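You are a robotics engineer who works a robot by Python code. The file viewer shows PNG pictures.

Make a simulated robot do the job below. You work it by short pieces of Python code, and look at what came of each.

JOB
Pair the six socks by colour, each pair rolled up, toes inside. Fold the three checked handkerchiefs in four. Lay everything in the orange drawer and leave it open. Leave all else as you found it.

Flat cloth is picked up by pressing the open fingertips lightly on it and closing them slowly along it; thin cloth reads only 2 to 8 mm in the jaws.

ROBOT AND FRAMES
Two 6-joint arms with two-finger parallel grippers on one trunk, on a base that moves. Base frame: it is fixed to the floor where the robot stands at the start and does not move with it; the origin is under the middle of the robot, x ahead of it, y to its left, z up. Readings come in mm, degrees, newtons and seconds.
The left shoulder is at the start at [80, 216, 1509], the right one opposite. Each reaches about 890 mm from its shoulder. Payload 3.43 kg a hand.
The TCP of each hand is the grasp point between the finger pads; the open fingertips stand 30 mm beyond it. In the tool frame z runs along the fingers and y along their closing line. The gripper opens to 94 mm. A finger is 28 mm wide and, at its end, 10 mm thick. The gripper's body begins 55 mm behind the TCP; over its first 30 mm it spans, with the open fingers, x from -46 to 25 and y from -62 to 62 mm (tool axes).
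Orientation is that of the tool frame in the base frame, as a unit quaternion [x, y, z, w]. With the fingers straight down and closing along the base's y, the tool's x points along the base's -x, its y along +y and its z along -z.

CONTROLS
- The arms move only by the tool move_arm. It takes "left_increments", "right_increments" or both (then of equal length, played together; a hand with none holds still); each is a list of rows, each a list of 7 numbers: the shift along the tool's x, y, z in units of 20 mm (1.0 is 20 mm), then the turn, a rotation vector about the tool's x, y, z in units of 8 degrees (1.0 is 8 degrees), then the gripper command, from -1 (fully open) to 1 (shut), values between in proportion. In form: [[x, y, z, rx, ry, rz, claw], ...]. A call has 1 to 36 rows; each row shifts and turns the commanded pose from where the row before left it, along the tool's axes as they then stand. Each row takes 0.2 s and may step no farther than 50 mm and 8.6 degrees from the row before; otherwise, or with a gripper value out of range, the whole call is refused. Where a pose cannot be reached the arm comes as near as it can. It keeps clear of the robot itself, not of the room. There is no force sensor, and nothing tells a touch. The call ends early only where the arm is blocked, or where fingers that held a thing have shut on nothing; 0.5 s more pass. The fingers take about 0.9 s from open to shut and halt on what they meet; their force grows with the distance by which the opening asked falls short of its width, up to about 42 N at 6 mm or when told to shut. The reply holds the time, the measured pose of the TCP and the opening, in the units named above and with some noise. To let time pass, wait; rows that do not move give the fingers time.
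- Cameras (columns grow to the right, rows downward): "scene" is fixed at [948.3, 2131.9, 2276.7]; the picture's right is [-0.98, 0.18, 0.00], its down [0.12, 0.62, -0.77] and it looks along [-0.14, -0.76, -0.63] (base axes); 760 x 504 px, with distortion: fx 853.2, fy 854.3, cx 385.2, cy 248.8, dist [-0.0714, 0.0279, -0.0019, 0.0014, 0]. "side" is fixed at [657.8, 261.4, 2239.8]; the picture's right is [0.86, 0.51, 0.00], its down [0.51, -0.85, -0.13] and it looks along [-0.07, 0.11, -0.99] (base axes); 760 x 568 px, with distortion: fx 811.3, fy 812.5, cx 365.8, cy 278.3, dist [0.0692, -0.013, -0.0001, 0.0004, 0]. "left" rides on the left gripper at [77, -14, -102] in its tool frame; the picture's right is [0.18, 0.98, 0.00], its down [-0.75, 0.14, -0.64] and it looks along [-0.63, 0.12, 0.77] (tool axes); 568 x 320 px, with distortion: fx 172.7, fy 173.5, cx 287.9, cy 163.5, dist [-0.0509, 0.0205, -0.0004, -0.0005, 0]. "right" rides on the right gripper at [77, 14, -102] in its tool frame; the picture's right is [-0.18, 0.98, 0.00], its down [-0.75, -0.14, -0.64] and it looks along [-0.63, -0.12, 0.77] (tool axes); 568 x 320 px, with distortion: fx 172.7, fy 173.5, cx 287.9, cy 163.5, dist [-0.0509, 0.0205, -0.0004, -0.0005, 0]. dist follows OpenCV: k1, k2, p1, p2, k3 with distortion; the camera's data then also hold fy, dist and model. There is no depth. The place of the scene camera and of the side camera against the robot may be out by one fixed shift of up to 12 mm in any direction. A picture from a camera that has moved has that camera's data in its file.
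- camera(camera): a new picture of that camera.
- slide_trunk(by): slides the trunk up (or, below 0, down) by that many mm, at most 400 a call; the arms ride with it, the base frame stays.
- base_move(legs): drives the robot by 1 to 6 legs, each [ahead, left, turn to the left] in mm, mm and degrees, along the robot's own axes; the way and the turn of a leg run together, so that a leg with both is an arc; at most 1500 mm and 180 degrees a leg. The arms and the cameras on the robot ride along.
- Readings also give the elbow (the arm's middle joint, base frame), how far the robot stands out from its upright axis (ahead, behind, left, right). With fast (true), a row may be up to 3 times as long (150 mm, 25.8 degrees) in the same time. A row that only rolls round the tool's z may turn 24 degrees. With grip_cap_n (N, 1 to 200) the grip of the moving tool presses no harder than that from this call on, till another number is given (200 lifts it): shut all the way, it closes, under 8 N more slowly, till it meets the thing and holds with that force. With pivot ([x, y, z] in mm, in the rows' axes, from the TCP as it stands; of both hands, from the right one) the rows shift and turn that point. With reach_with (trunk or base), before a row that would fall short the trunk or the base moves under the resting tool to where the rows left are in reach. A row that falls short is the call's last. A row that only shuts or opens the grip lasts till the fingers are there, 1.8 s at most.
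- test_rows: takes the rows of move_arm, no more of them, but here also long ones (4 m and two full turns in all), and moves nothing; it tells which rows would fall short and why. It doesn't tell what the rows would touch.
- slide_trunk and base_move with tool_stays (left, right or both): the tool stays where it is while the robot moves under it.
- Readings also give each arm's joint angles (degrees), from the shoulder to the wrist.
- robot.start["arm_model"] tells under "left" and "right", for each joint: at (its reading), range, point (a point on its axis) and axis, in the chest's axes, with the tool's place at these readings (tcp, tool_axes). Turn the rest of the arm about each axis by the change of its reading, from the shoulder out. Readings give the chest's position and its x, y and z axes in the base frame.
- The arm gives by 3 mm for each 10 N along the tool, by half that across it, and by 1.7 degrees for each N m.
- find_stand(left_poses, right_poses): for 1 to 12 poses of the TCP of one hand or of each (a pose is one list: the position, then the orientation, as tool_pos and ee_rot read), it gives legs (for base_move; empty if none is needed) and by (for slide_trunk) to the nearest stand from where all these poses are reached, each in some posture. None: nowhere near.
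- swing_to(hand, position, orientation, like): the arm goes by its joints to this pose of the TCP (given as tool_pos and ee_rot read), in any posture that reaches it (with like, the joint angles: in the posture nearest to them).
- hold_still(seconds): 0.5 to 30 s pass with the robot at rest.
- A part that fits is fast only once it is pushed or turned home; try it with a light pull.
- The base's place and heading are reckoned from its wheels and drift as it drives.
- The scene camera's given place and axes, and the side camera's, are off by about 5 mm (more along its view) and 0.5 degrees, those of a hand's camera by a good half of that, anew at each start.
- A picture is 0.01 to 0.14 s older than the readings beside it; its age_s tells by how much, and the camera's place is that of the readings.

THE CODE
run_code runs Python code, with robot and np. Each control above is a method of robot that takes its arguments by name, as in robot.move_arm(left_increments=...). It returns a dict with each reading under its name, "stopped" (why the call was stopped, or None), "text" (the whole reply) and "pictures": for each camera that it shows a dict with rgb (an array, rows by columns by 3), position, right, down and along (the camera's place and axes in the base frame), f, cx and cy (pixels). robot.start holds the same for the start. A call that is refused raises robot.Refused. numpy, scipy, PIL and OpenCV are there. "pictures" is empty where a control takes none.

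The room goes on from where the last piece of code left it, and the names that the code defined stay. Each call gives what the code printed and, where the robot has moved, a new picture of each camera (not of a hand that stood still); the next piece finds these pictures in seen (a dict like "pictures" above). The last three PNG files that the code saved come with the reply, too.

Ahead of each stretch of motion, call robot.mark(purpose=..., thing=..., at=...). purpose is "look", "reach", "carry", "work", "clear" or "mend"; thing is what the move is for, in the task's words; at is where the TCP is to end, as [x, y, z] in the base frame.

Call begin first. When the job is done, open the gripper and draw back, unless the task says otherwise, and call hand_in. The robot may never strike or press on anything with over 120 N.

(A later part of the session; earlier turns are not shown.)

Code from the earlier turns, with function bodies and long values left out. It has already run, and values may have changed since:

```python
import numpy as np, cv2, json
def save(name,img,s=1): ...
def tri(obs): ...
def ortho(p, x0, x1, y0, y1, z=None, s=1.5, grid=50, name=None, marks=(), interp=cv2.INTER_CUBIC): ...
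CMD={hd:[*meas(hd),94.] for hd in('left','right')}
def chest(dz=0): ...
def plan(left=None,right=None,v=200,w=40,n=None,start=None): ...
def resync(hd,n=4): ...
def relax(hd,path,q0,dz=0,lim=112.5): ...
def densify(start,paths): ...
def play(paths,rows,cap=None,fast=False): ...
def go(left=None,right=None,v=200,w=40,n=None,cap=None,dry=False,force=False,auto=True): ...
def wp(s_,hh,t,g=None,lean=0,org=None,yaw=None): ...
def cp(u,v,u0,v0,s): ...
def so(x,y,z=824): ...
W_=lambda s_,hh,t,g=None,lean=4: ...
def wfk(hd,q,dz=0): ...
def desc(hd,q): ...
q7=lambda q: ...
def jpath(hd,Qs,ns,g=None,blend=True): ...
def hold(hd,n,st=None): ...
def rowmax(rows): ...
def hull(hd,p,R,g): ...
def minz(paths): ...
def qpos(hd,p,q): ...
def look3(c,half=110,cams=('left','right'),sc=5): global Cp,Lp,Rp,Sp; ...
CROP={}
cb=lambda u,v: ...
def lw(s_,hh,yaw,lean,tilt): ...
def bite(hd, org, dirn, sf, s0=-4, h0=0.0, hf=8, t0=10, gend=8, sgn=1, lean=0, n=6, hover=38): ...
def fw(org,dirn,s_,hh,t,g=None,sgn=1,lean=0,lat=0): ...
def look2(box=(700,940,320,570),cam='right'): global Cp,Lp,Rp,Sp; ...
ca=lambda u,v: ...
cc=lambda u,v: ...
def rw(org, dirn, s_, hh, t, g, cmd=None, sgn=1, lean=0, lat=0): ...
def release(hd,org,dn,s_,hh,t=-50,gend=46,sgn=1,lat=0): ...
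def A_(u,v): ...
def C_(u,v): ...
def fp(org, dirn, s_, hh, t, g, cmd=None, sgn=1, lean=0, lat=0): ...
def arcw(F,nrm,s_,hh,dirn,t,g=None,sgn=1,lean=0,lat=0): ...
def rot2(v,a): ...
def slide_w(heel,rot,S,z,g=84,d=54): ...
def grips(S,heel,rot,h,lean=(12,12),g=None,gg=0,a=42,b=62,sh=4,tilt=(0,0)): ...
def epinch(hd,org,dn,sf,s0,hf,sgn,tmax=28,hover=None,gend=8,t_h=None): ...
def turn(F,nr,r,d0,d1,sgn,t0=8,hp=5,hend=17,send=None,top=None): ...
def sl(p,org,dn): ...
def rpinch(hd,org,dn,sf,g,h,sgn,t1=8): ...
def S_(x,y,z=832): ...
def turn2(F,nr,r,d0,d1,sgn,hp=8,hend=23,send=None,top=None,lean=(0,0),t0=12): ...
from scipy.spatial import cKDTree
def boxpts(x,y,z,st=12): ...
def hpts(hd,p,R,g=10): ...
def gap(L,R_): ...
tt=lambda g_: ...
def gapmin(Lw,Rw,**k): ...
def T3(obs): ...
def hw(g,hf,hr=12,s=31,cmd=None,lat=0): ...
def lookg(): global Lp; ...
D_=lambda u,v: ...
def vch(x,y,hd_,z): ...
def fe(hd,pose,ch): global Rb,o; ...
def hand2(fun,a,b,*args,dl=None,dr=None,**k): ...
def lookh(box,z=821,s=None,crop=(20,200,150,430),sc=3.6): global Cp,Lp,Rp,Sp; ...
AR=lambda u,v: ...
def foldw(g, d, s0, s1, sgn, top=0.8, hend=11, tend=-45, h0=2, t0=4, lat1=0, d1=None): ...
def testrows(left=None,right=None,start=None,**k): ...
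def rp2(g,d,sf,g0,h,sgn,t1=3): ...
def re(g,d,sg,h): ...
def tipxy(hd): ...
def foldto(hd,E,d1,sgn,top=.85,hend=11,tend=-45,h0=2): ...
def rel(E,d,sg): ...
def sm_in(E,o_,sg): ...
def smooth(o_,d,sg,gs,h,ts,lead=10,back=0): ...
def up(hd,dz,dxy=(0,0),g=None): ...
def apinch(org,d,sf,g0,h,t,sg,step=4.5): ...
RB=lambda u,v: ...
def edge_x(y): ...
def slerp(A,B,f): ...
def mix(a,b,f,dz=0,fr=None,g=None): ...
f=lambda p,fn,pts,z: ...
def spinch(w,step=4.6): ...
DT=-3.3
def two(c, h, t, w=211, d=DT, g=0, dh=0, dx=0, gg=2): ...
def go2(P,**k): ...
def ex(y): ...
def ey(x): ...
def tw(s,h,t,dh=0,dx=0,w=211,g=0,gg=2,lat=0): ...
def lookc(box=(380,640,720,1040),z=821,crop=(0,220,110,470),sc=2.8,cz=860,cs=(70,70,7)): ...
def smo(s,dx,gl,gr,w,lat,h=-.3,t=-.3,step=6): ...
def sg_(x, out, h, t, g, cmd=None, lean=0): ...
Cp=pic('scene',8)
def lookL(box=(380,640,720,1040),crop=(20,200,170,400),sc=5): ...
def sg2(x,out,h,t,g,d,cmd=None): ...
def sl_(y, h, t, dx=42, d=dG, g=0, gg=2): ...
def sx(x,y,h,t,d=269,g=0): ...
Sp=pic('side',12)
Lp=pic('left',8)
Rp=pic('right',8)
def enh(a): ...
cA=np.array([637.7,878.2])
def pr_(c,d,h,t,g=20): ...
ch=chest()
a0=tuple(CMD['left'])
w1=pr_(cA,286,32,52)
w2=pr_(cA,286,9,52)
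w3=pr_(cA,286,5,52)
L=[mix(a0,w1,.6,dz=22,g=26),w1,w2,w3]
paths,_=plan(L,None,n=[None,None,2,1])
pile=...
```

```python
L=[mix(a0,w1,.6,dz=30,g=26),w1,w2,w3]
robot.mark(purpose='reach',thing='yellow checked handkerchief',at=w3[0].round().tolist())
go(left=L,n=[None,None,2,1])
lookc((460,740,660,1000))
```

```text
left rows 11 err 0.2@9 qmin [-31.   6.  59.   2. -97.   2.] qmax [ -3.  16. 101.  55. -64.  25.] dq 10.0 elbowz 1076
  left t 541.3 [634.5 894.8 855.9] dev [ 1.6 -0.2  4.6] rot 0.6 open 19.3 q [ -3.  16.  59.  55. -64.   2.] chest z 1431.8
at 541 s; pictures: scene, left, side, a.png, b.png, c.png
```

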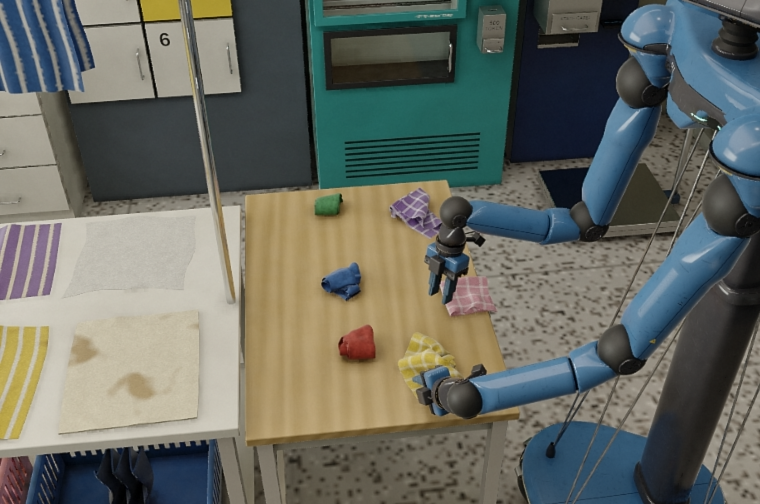

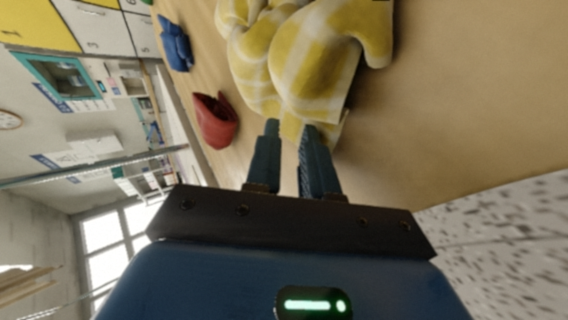

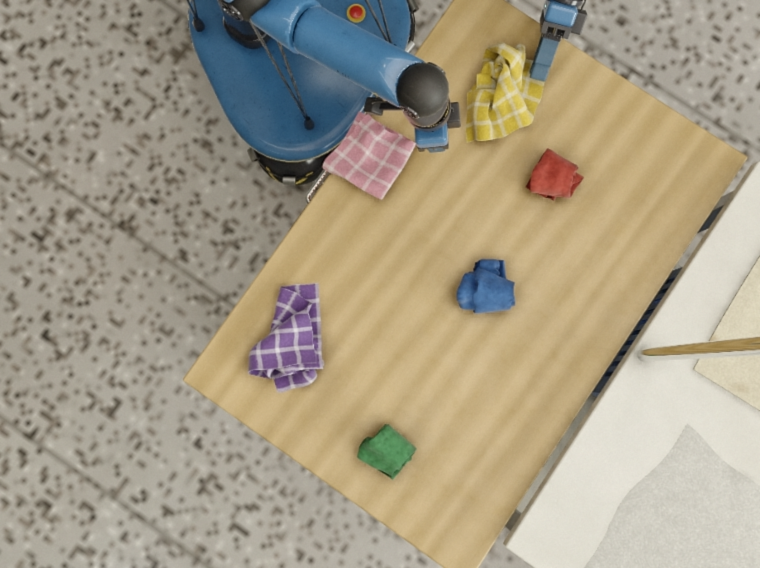

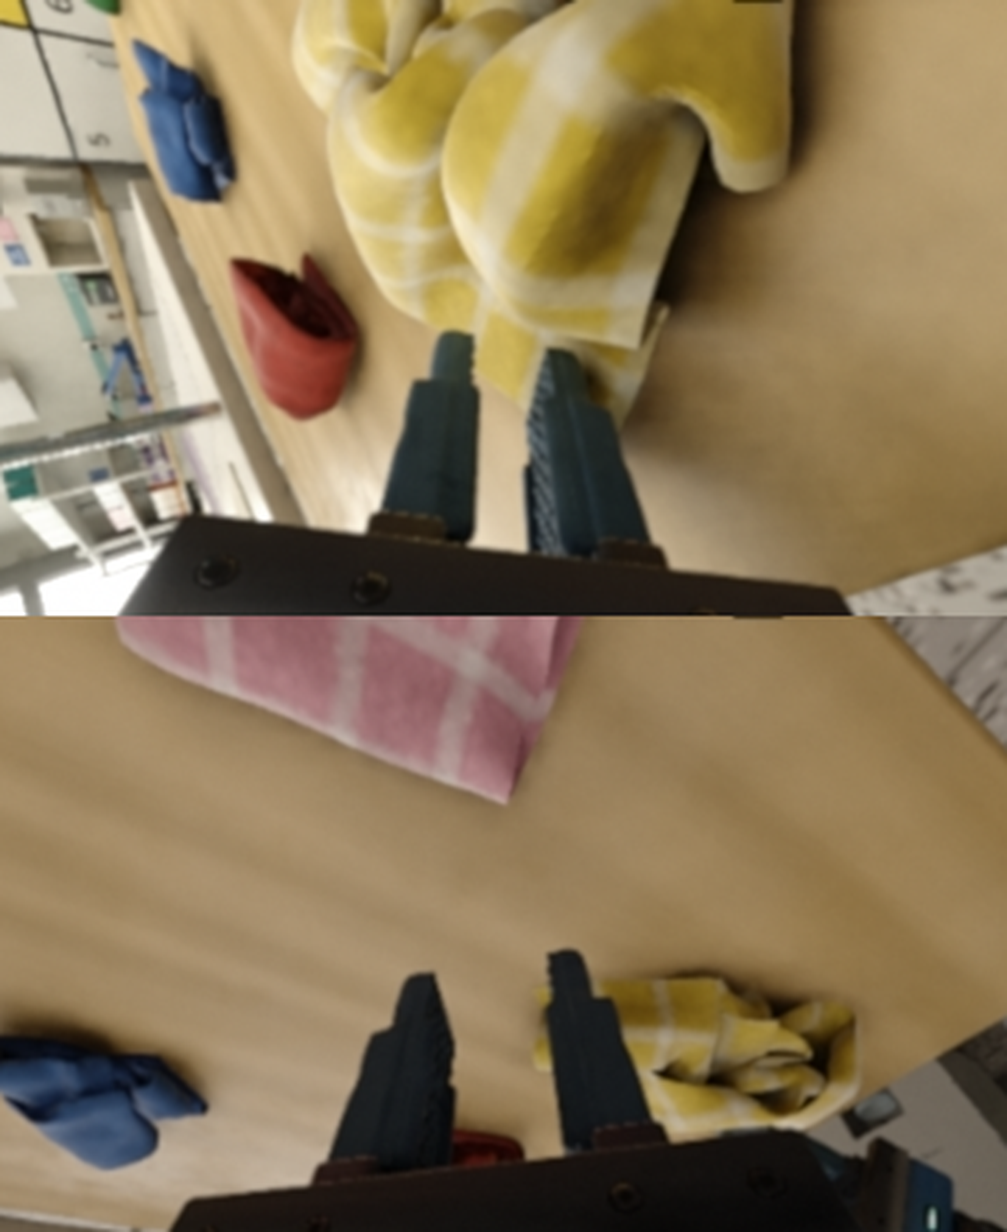

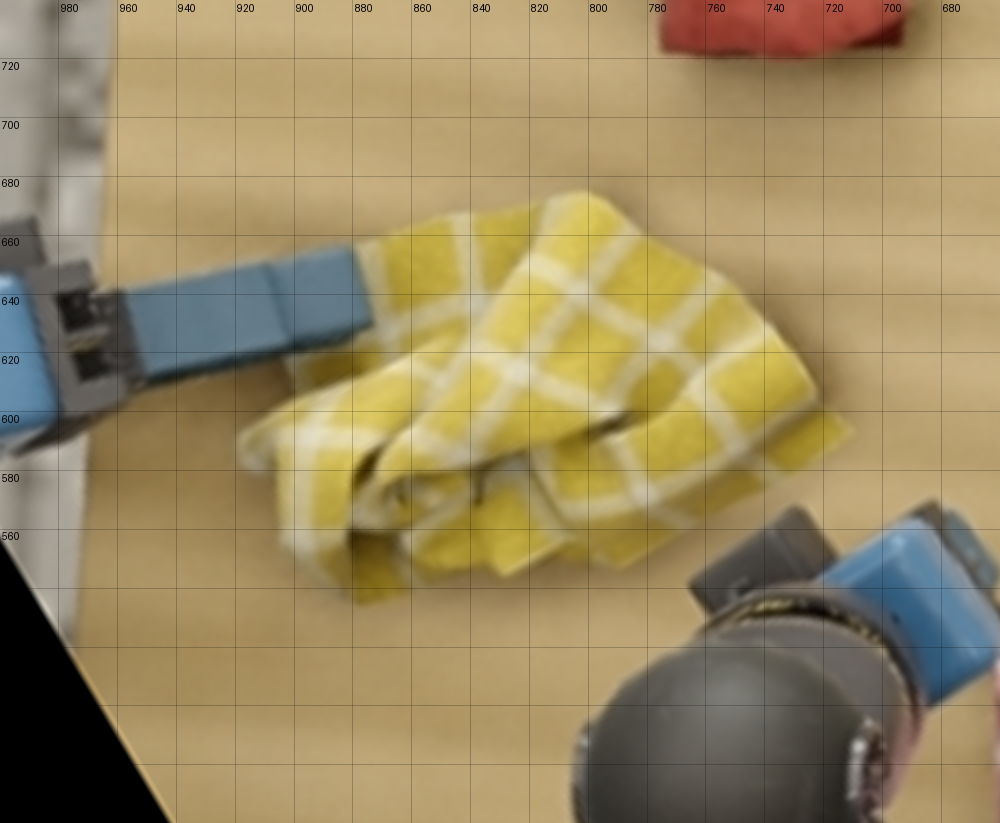

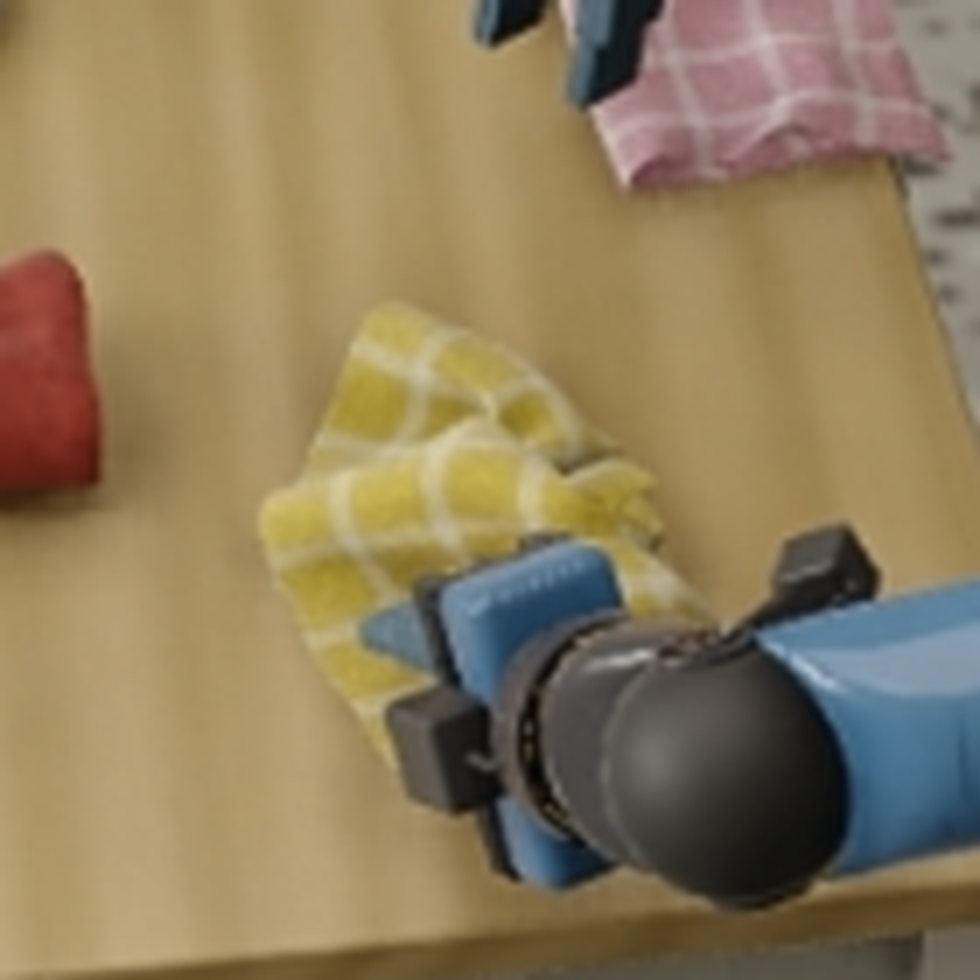

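```python
w4=pr_(cA+[-4,8],286,6.6,52);w5=pr_((590,944),281,7,56);w6=pr_((562,966),278,7,58)
L=[w4,w5,w6]
robot.mark(purpose='work',thing='yellow checked handkerchief',at=w6[0].round().tolist())
go(left=L,n=[1,4,3])
lookL((420,700,720,1040))
```

```text
left rows 8 err 0.1@0 qmin [ -2.   8.  60.  54. -83. -14.] qmax [ 12.  15.  67.  59. -65.   1.] dq 3.0 elbowz 1079
  left t 543.2 [561.3 985.4 854.6] dev [ 2.1 -0.5  3.2] rot 0.5 open 19.3 q [ 12.   8.  68.  59. -83. -13.] chest z 1431.6
at 543 s; pictures: scene, left, side, b.png, c.png, a.png
```

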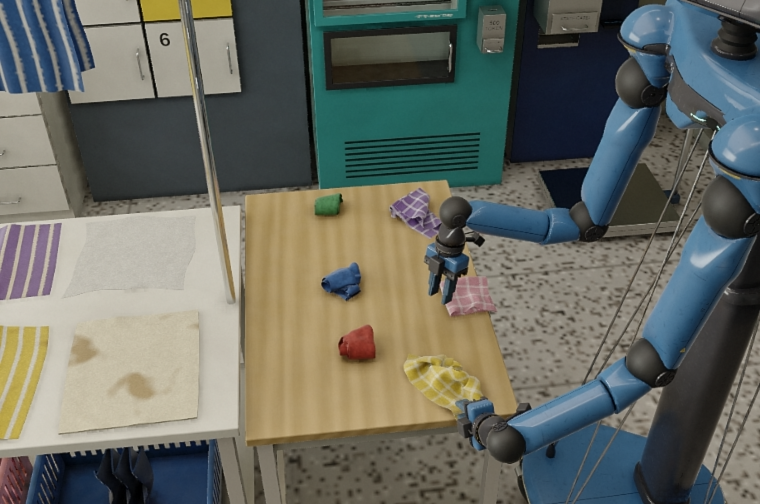

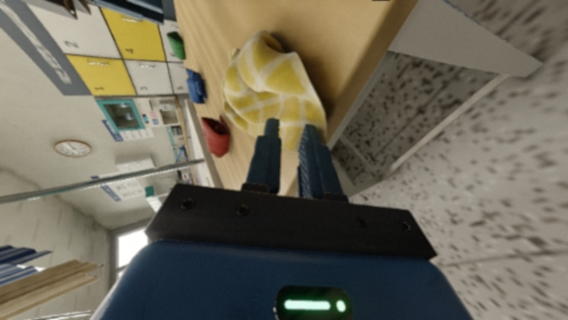

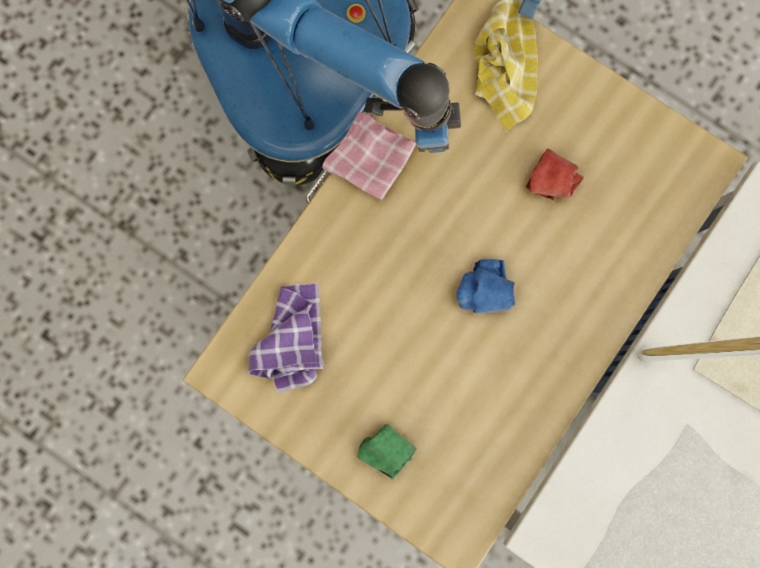

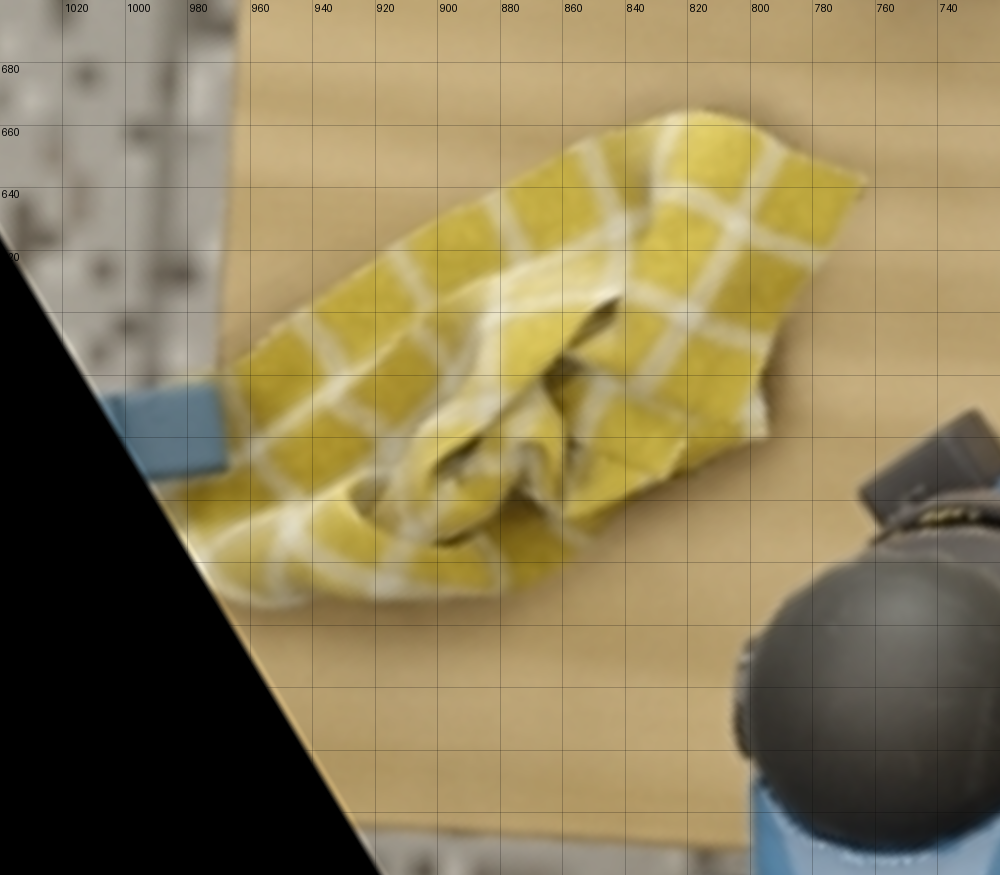

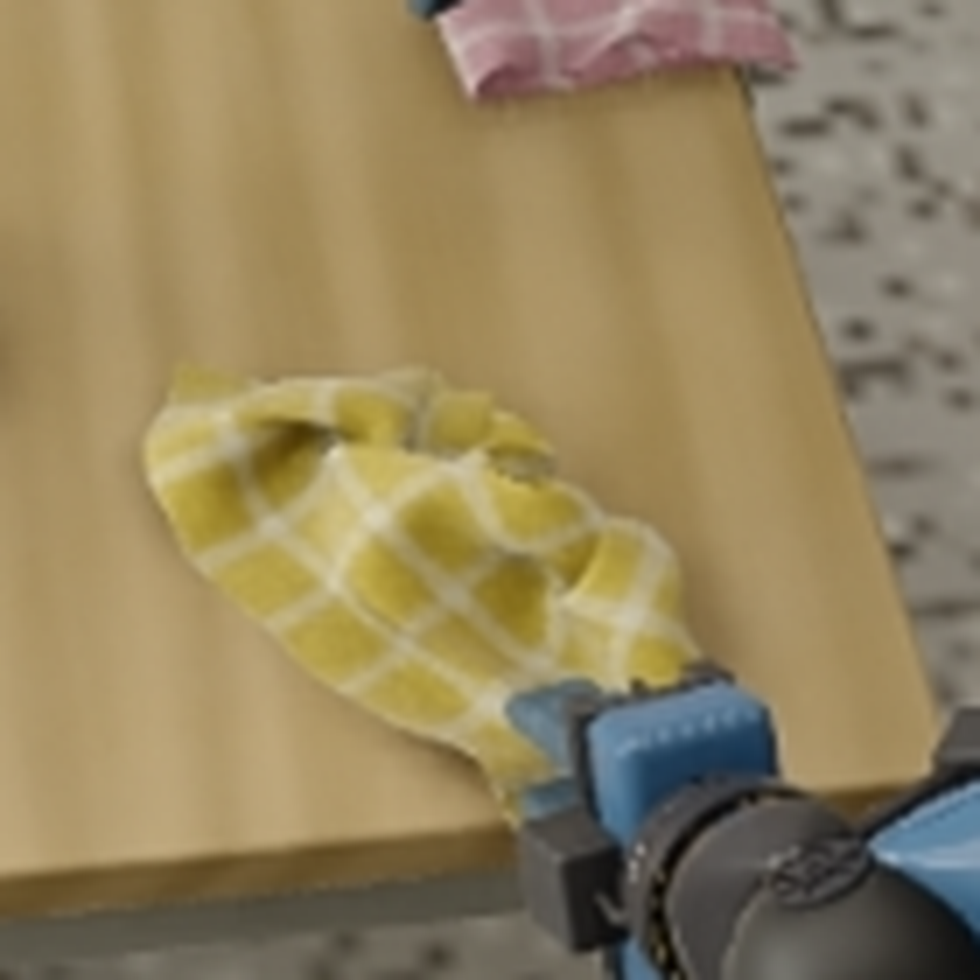

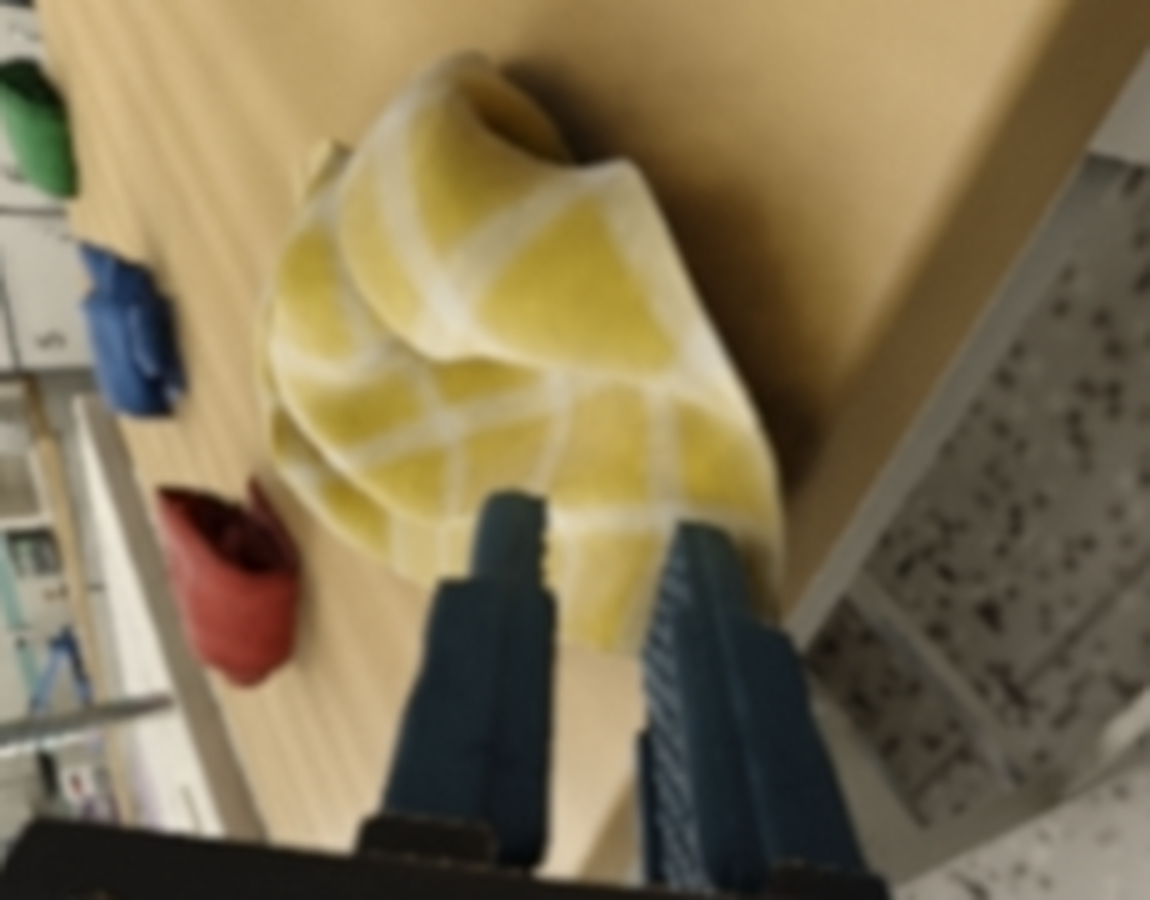

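```python
print(tri([(Sp,S_(642.5,762.5,821)),(Cp,C_(176,360))]))
print(tri([(Sp,S_(654,791,821)),(Cp,C_(165,412))]))
print(tri([(Sp,S_(616,779,821)),(Cp,C_(262,385))]))
print(tri([(Sp,S_(664,824,821)),(Cp,C_(155,478))]))
save('a.png',Rp['rgb'][100:230,230:420],6);CROP['a']=(230,100,6)
ortho(Sp,560,700,720,860,z=822,s=7,grid=10,name='b.png');pass
```

```text
(array([641.3, 763.4, 819. ]), [np.float64(1.2), np.float64(1.2)])
(array([651.8, 790.3, 823.8]), [np.float64(2.3), np.float64(2.3)])
(array([615.1, 780. , 818.8]), [np.float64(0.9), np.float64(0.9)])
(array([661.7, 821.8, 827.5]), [np.float64(2.3), np.float64(2.3)])
at 543 s; pictures: a.png, b.png
```

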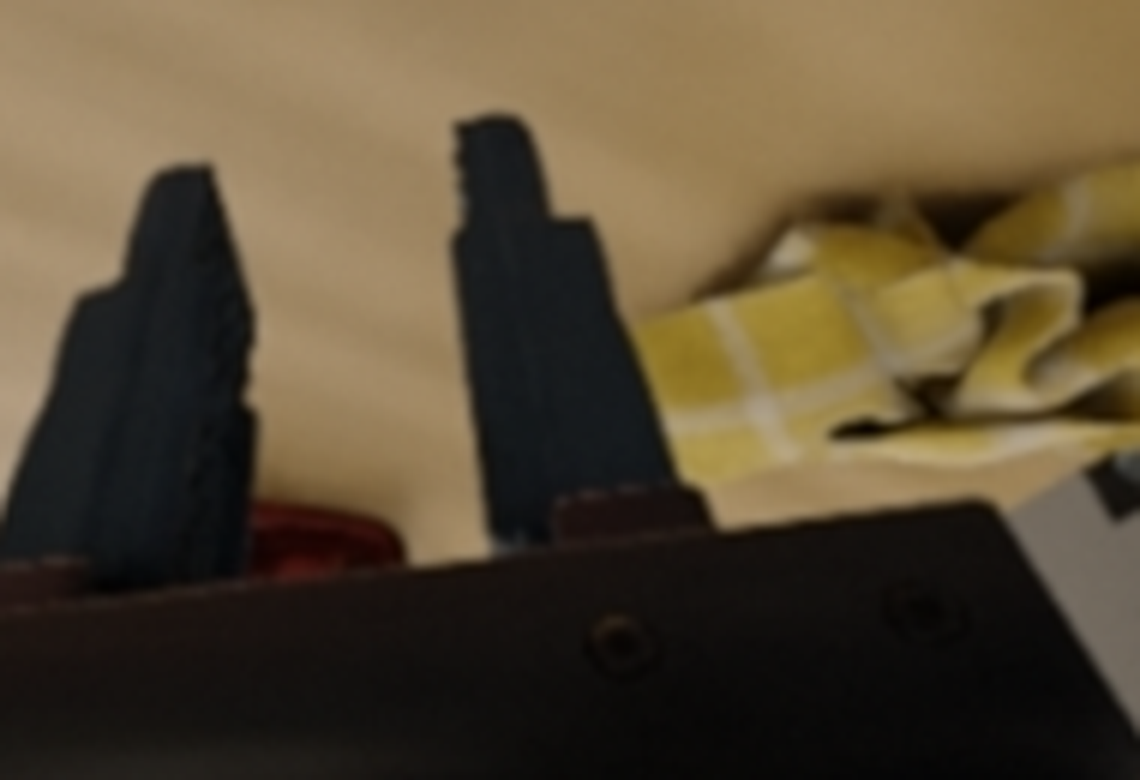

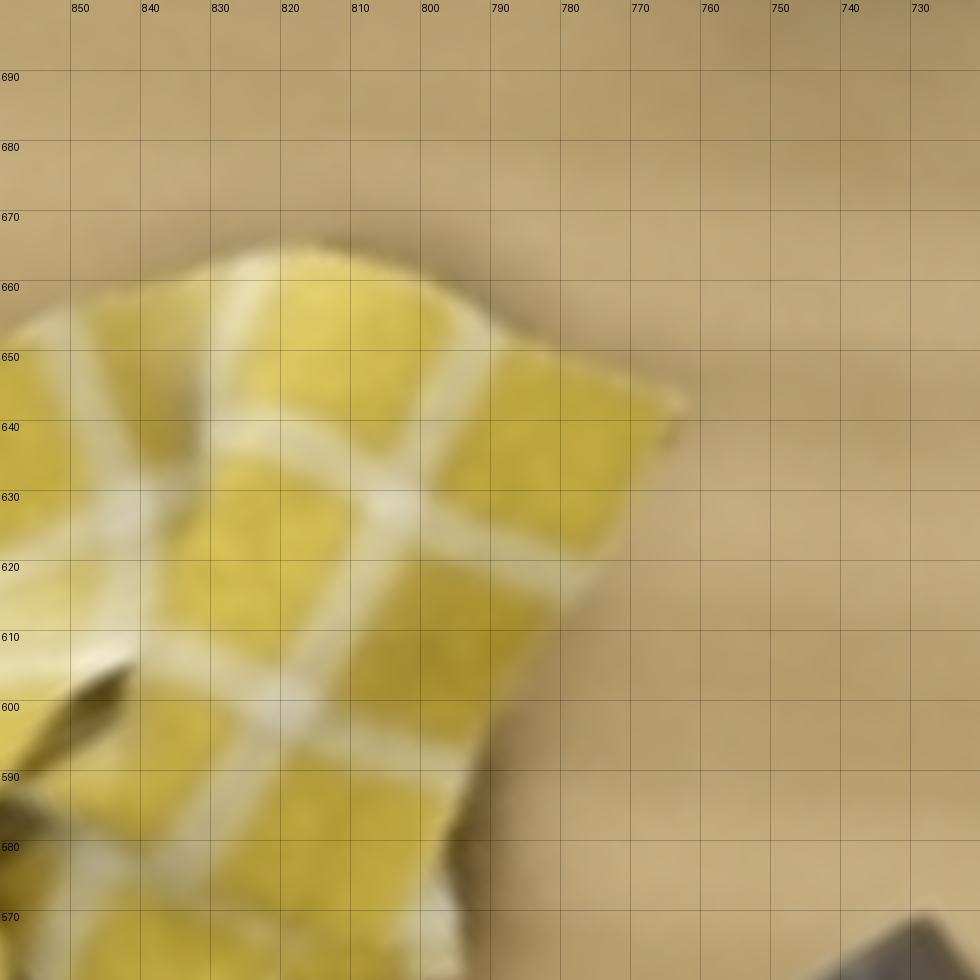

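```python
B=np.array([642.5,762.5]);dB=152
l1=pr_((562,968),278,16,58,22);l2=sg2(561,36,17,65,34,282);l3=sg2(561,36,3,68,36,284)
r0=tuple(CMD['right']);r3=fw(B,dB,7,26,0,34,1,0,-8)
Rw=[mix(r0,r3,.25,dz=8),mix(r0,r3,.8,dz=12),r3];L=[l1,l2,l3]
print(gapmin(L,Rw,n=[2,3,2]))
assert gapmin(L,Rw,n=[2,3,2]).min()>30
robot.mark(purpose='reach',thing='yellow checked handkerchief',at=l3[0].round().tolist())
go(left=L,right=Rw,n=[2,3,2])
lookc((440,720,720,1040),crop=(20,200,170,400),sc=3.6)
```

```text
[237. 217. 207. 205. 198. 186. 179.]
left rows 7 err 0.3@6 qmin [ 12.   7.  56.  58. -87. -25.] qmax [ 22.   9.  70.  68. -84. -12.] dq 4.0 elbowz 1077
right rows 7 err 0.0@5 qmin [-15.   7.  61.  -0. -99. -50.] qmax [ -1.  28.  99.   5. -88. -38.] dq 8.0 elbowz 1076
  left t 545.2 [ 547.1 1032.3  835.4] dev [ 1.5 -0.5  1.2] rot 0.2 open 36.9 q [ 22.   9.  56.  68. -86. -25.] chest z 1431.6
  right t 545.2 [639.7 771.1 877.4] dev [-0.4 -1.7  1.4] rot 0.2 open 32.4 q [-15.  27.  61.  -0. -89. -50.] chest z 1431.6
at 545 s; pictures: scene, right, left, side, a.png, b.png, c.png
```

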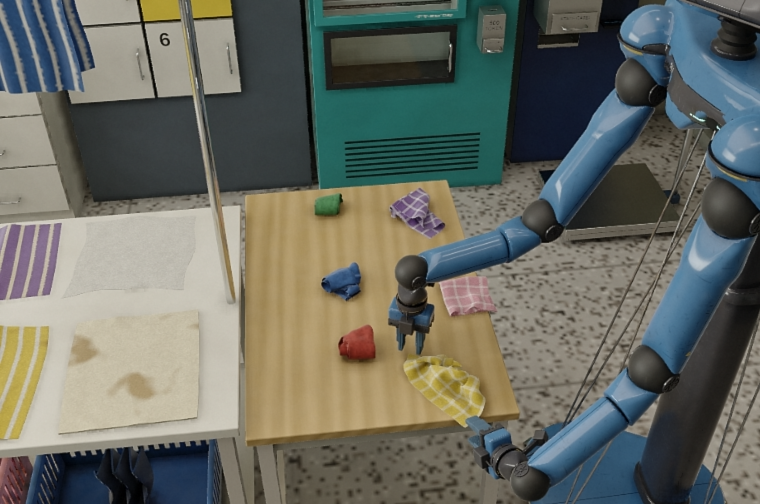

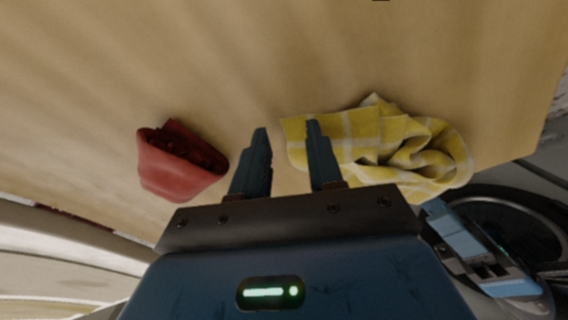

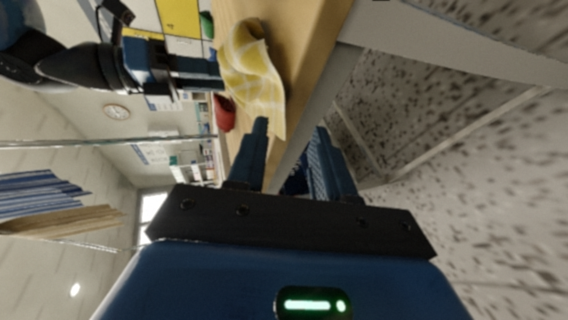

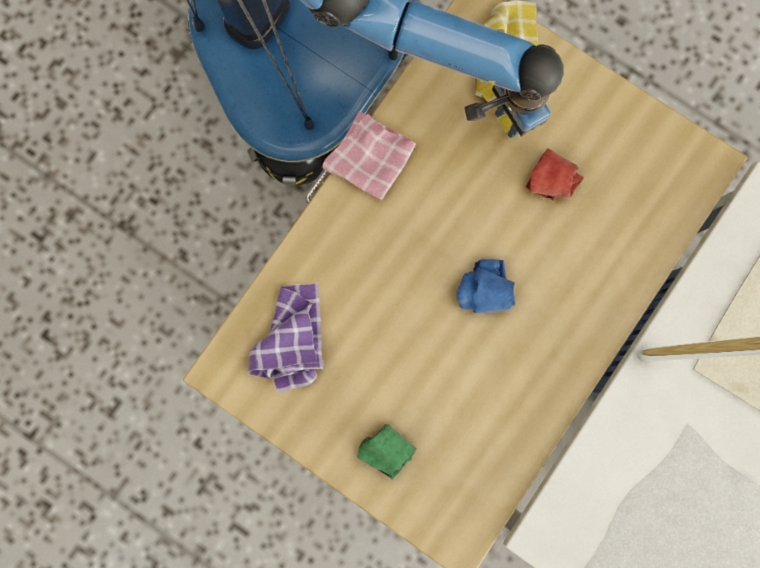

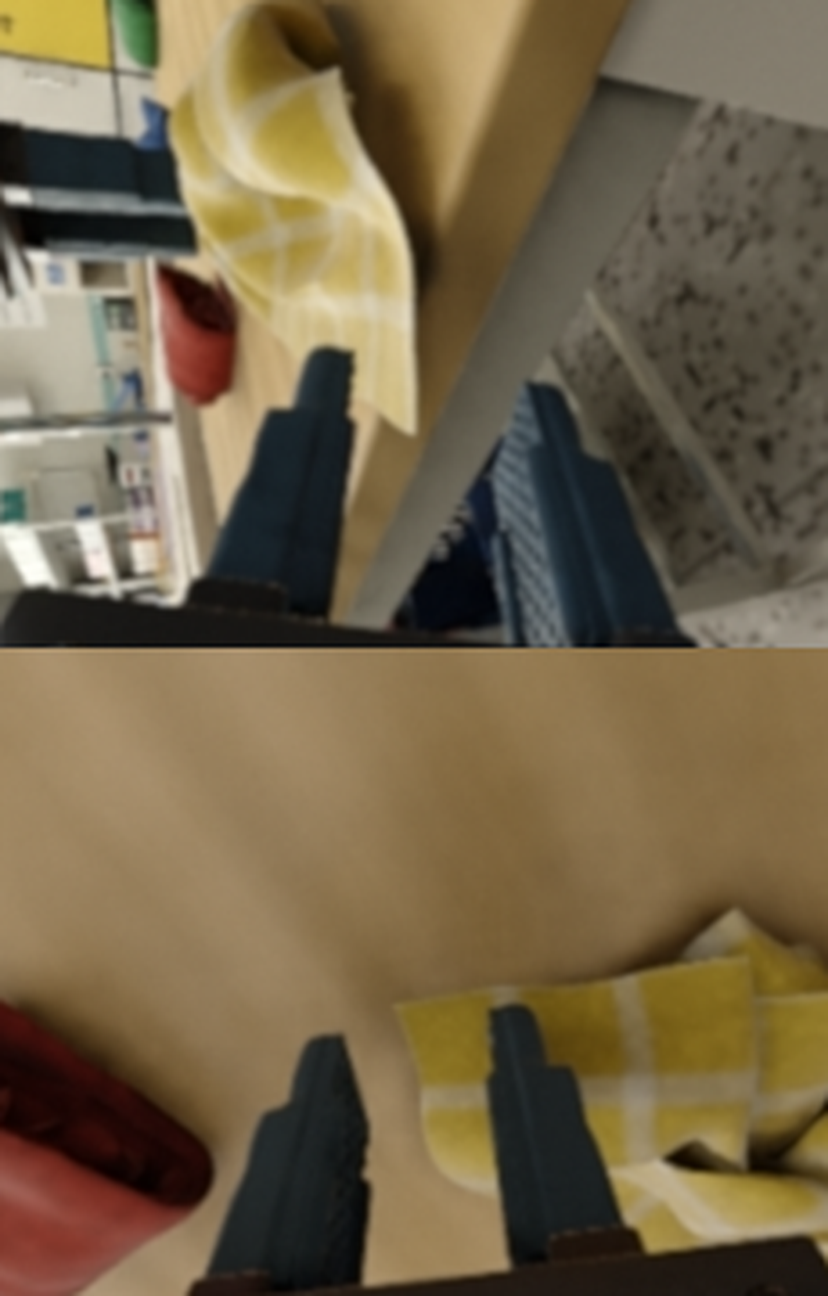

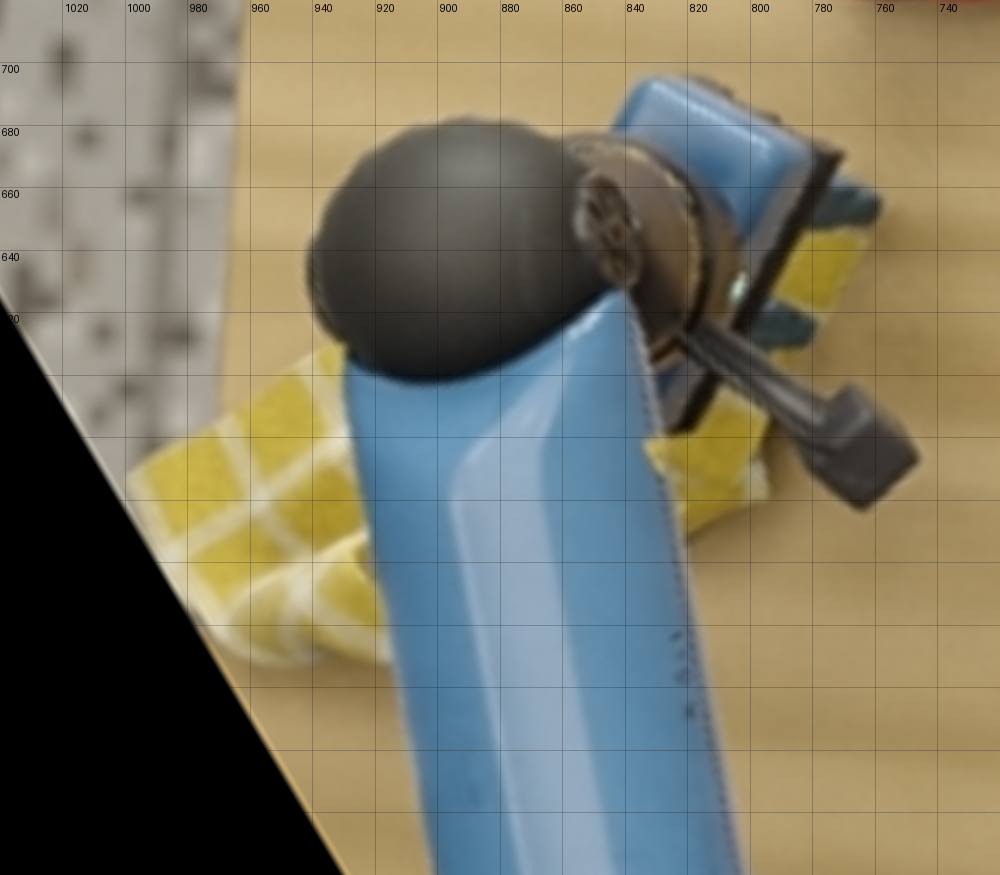

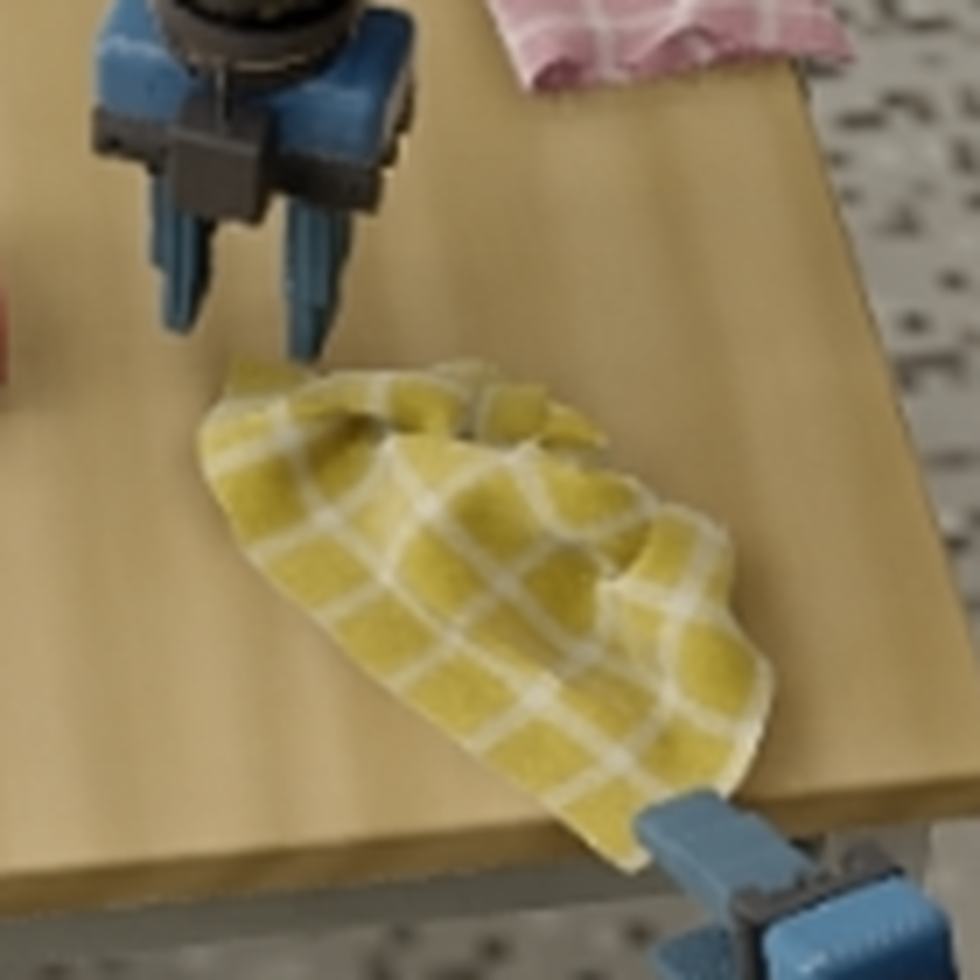

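```python
print(tri([(Lp,A_(415,435)),(Sp,S_(566,1000,821)),(Cp,C_(632,872))]))
print(tri([(Lp,A_(411,313)),(Sp,S_(539,985,821))]))
print(f(Rp,AR,[(397,1004),(508,990),(422,1095),(625,980)],822))
print(tri([(Rp,AR(397,1004)),(Sp,S_(642.5,762.5,821))]))
print(tri([(Rp,AR(422,1095)),(Sp,S_(653,791,821))]))
print(tri([(Rp,AR(508,990)),(Sp,S_(616,778,821))]))
```

```text
(array([ 565.2, 1001.1,  820.8]), [np.float64(1.4), np.float64(1.2), np.float64(1.8)])
(array([539.9, 983.7, 824.4]), [np.float64(0.8), np.float64(0.8)])
[[642.6, 762.9], [616.7, 778.4], [655.8, 790.0], [590.6, 795.5]]
(array([642.5, 762.5, 822.1]), [np.float64(0.4), np.float64(0.4)])
(array([653.2, 787.7, 828. ]), [np.float64(0.6), np.float64(0.6)])
(array([616.1, 776.4, 826. ]), [np.float64(0.3), np.float64(0.3)])
at 545 s; pictures: none, as the robot has not moved
```

```python
l4=sg2(557,23,2.5,68,36,293);l5=sg2(562.5,10,2.2,68,36,295)
r4=fw(B,dB,20,8,.5,32.4,1,0,-10);r5=fw(B,dB,20,-2.5,.6,32.4,1,0,-10)
robot.mark(purpose='reach',thing='yellow checked handkerchief',at=l5[0].round().tolist())
go(left=[l4,l5],right=[r4,r5],n=[2,3])
lookc((440,720,720,1040),crop=(20,200,170,400),sc=3.6)
```

```text
left rows 5 err 0.1@2 qmin [ 17.   1.  61.  70. -81. -23.] qmax [ 22.   5.  66.  73. -72. -19.] dq 5.0 elbowz 1070
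right rows 5 err 0.2@1 qmin [-16.  27.  56.   0. -87. -50.] qmax [-15.  27.  60.   0. -84. -49.] dq 1.0 elbowz 1125
  left t 546.8 [ 546.9 1004.4  835.2] dev [ 0.4 -0.7  1.8] rot 0.3 open 36.9 q [ 17.   1.  66.  73. -72. -18.] chest z 1431.7
  right t 546.8 [629.4 779.3 851.7] dev [-0.4 -1.3  4.2] rot 0.4 open 32.4 q [-16.  27.  57.   1. -85. -49.] chest z 1431.7
at 547 s; pictures: scene, right, left, side, a.png, b.png, c.png
```

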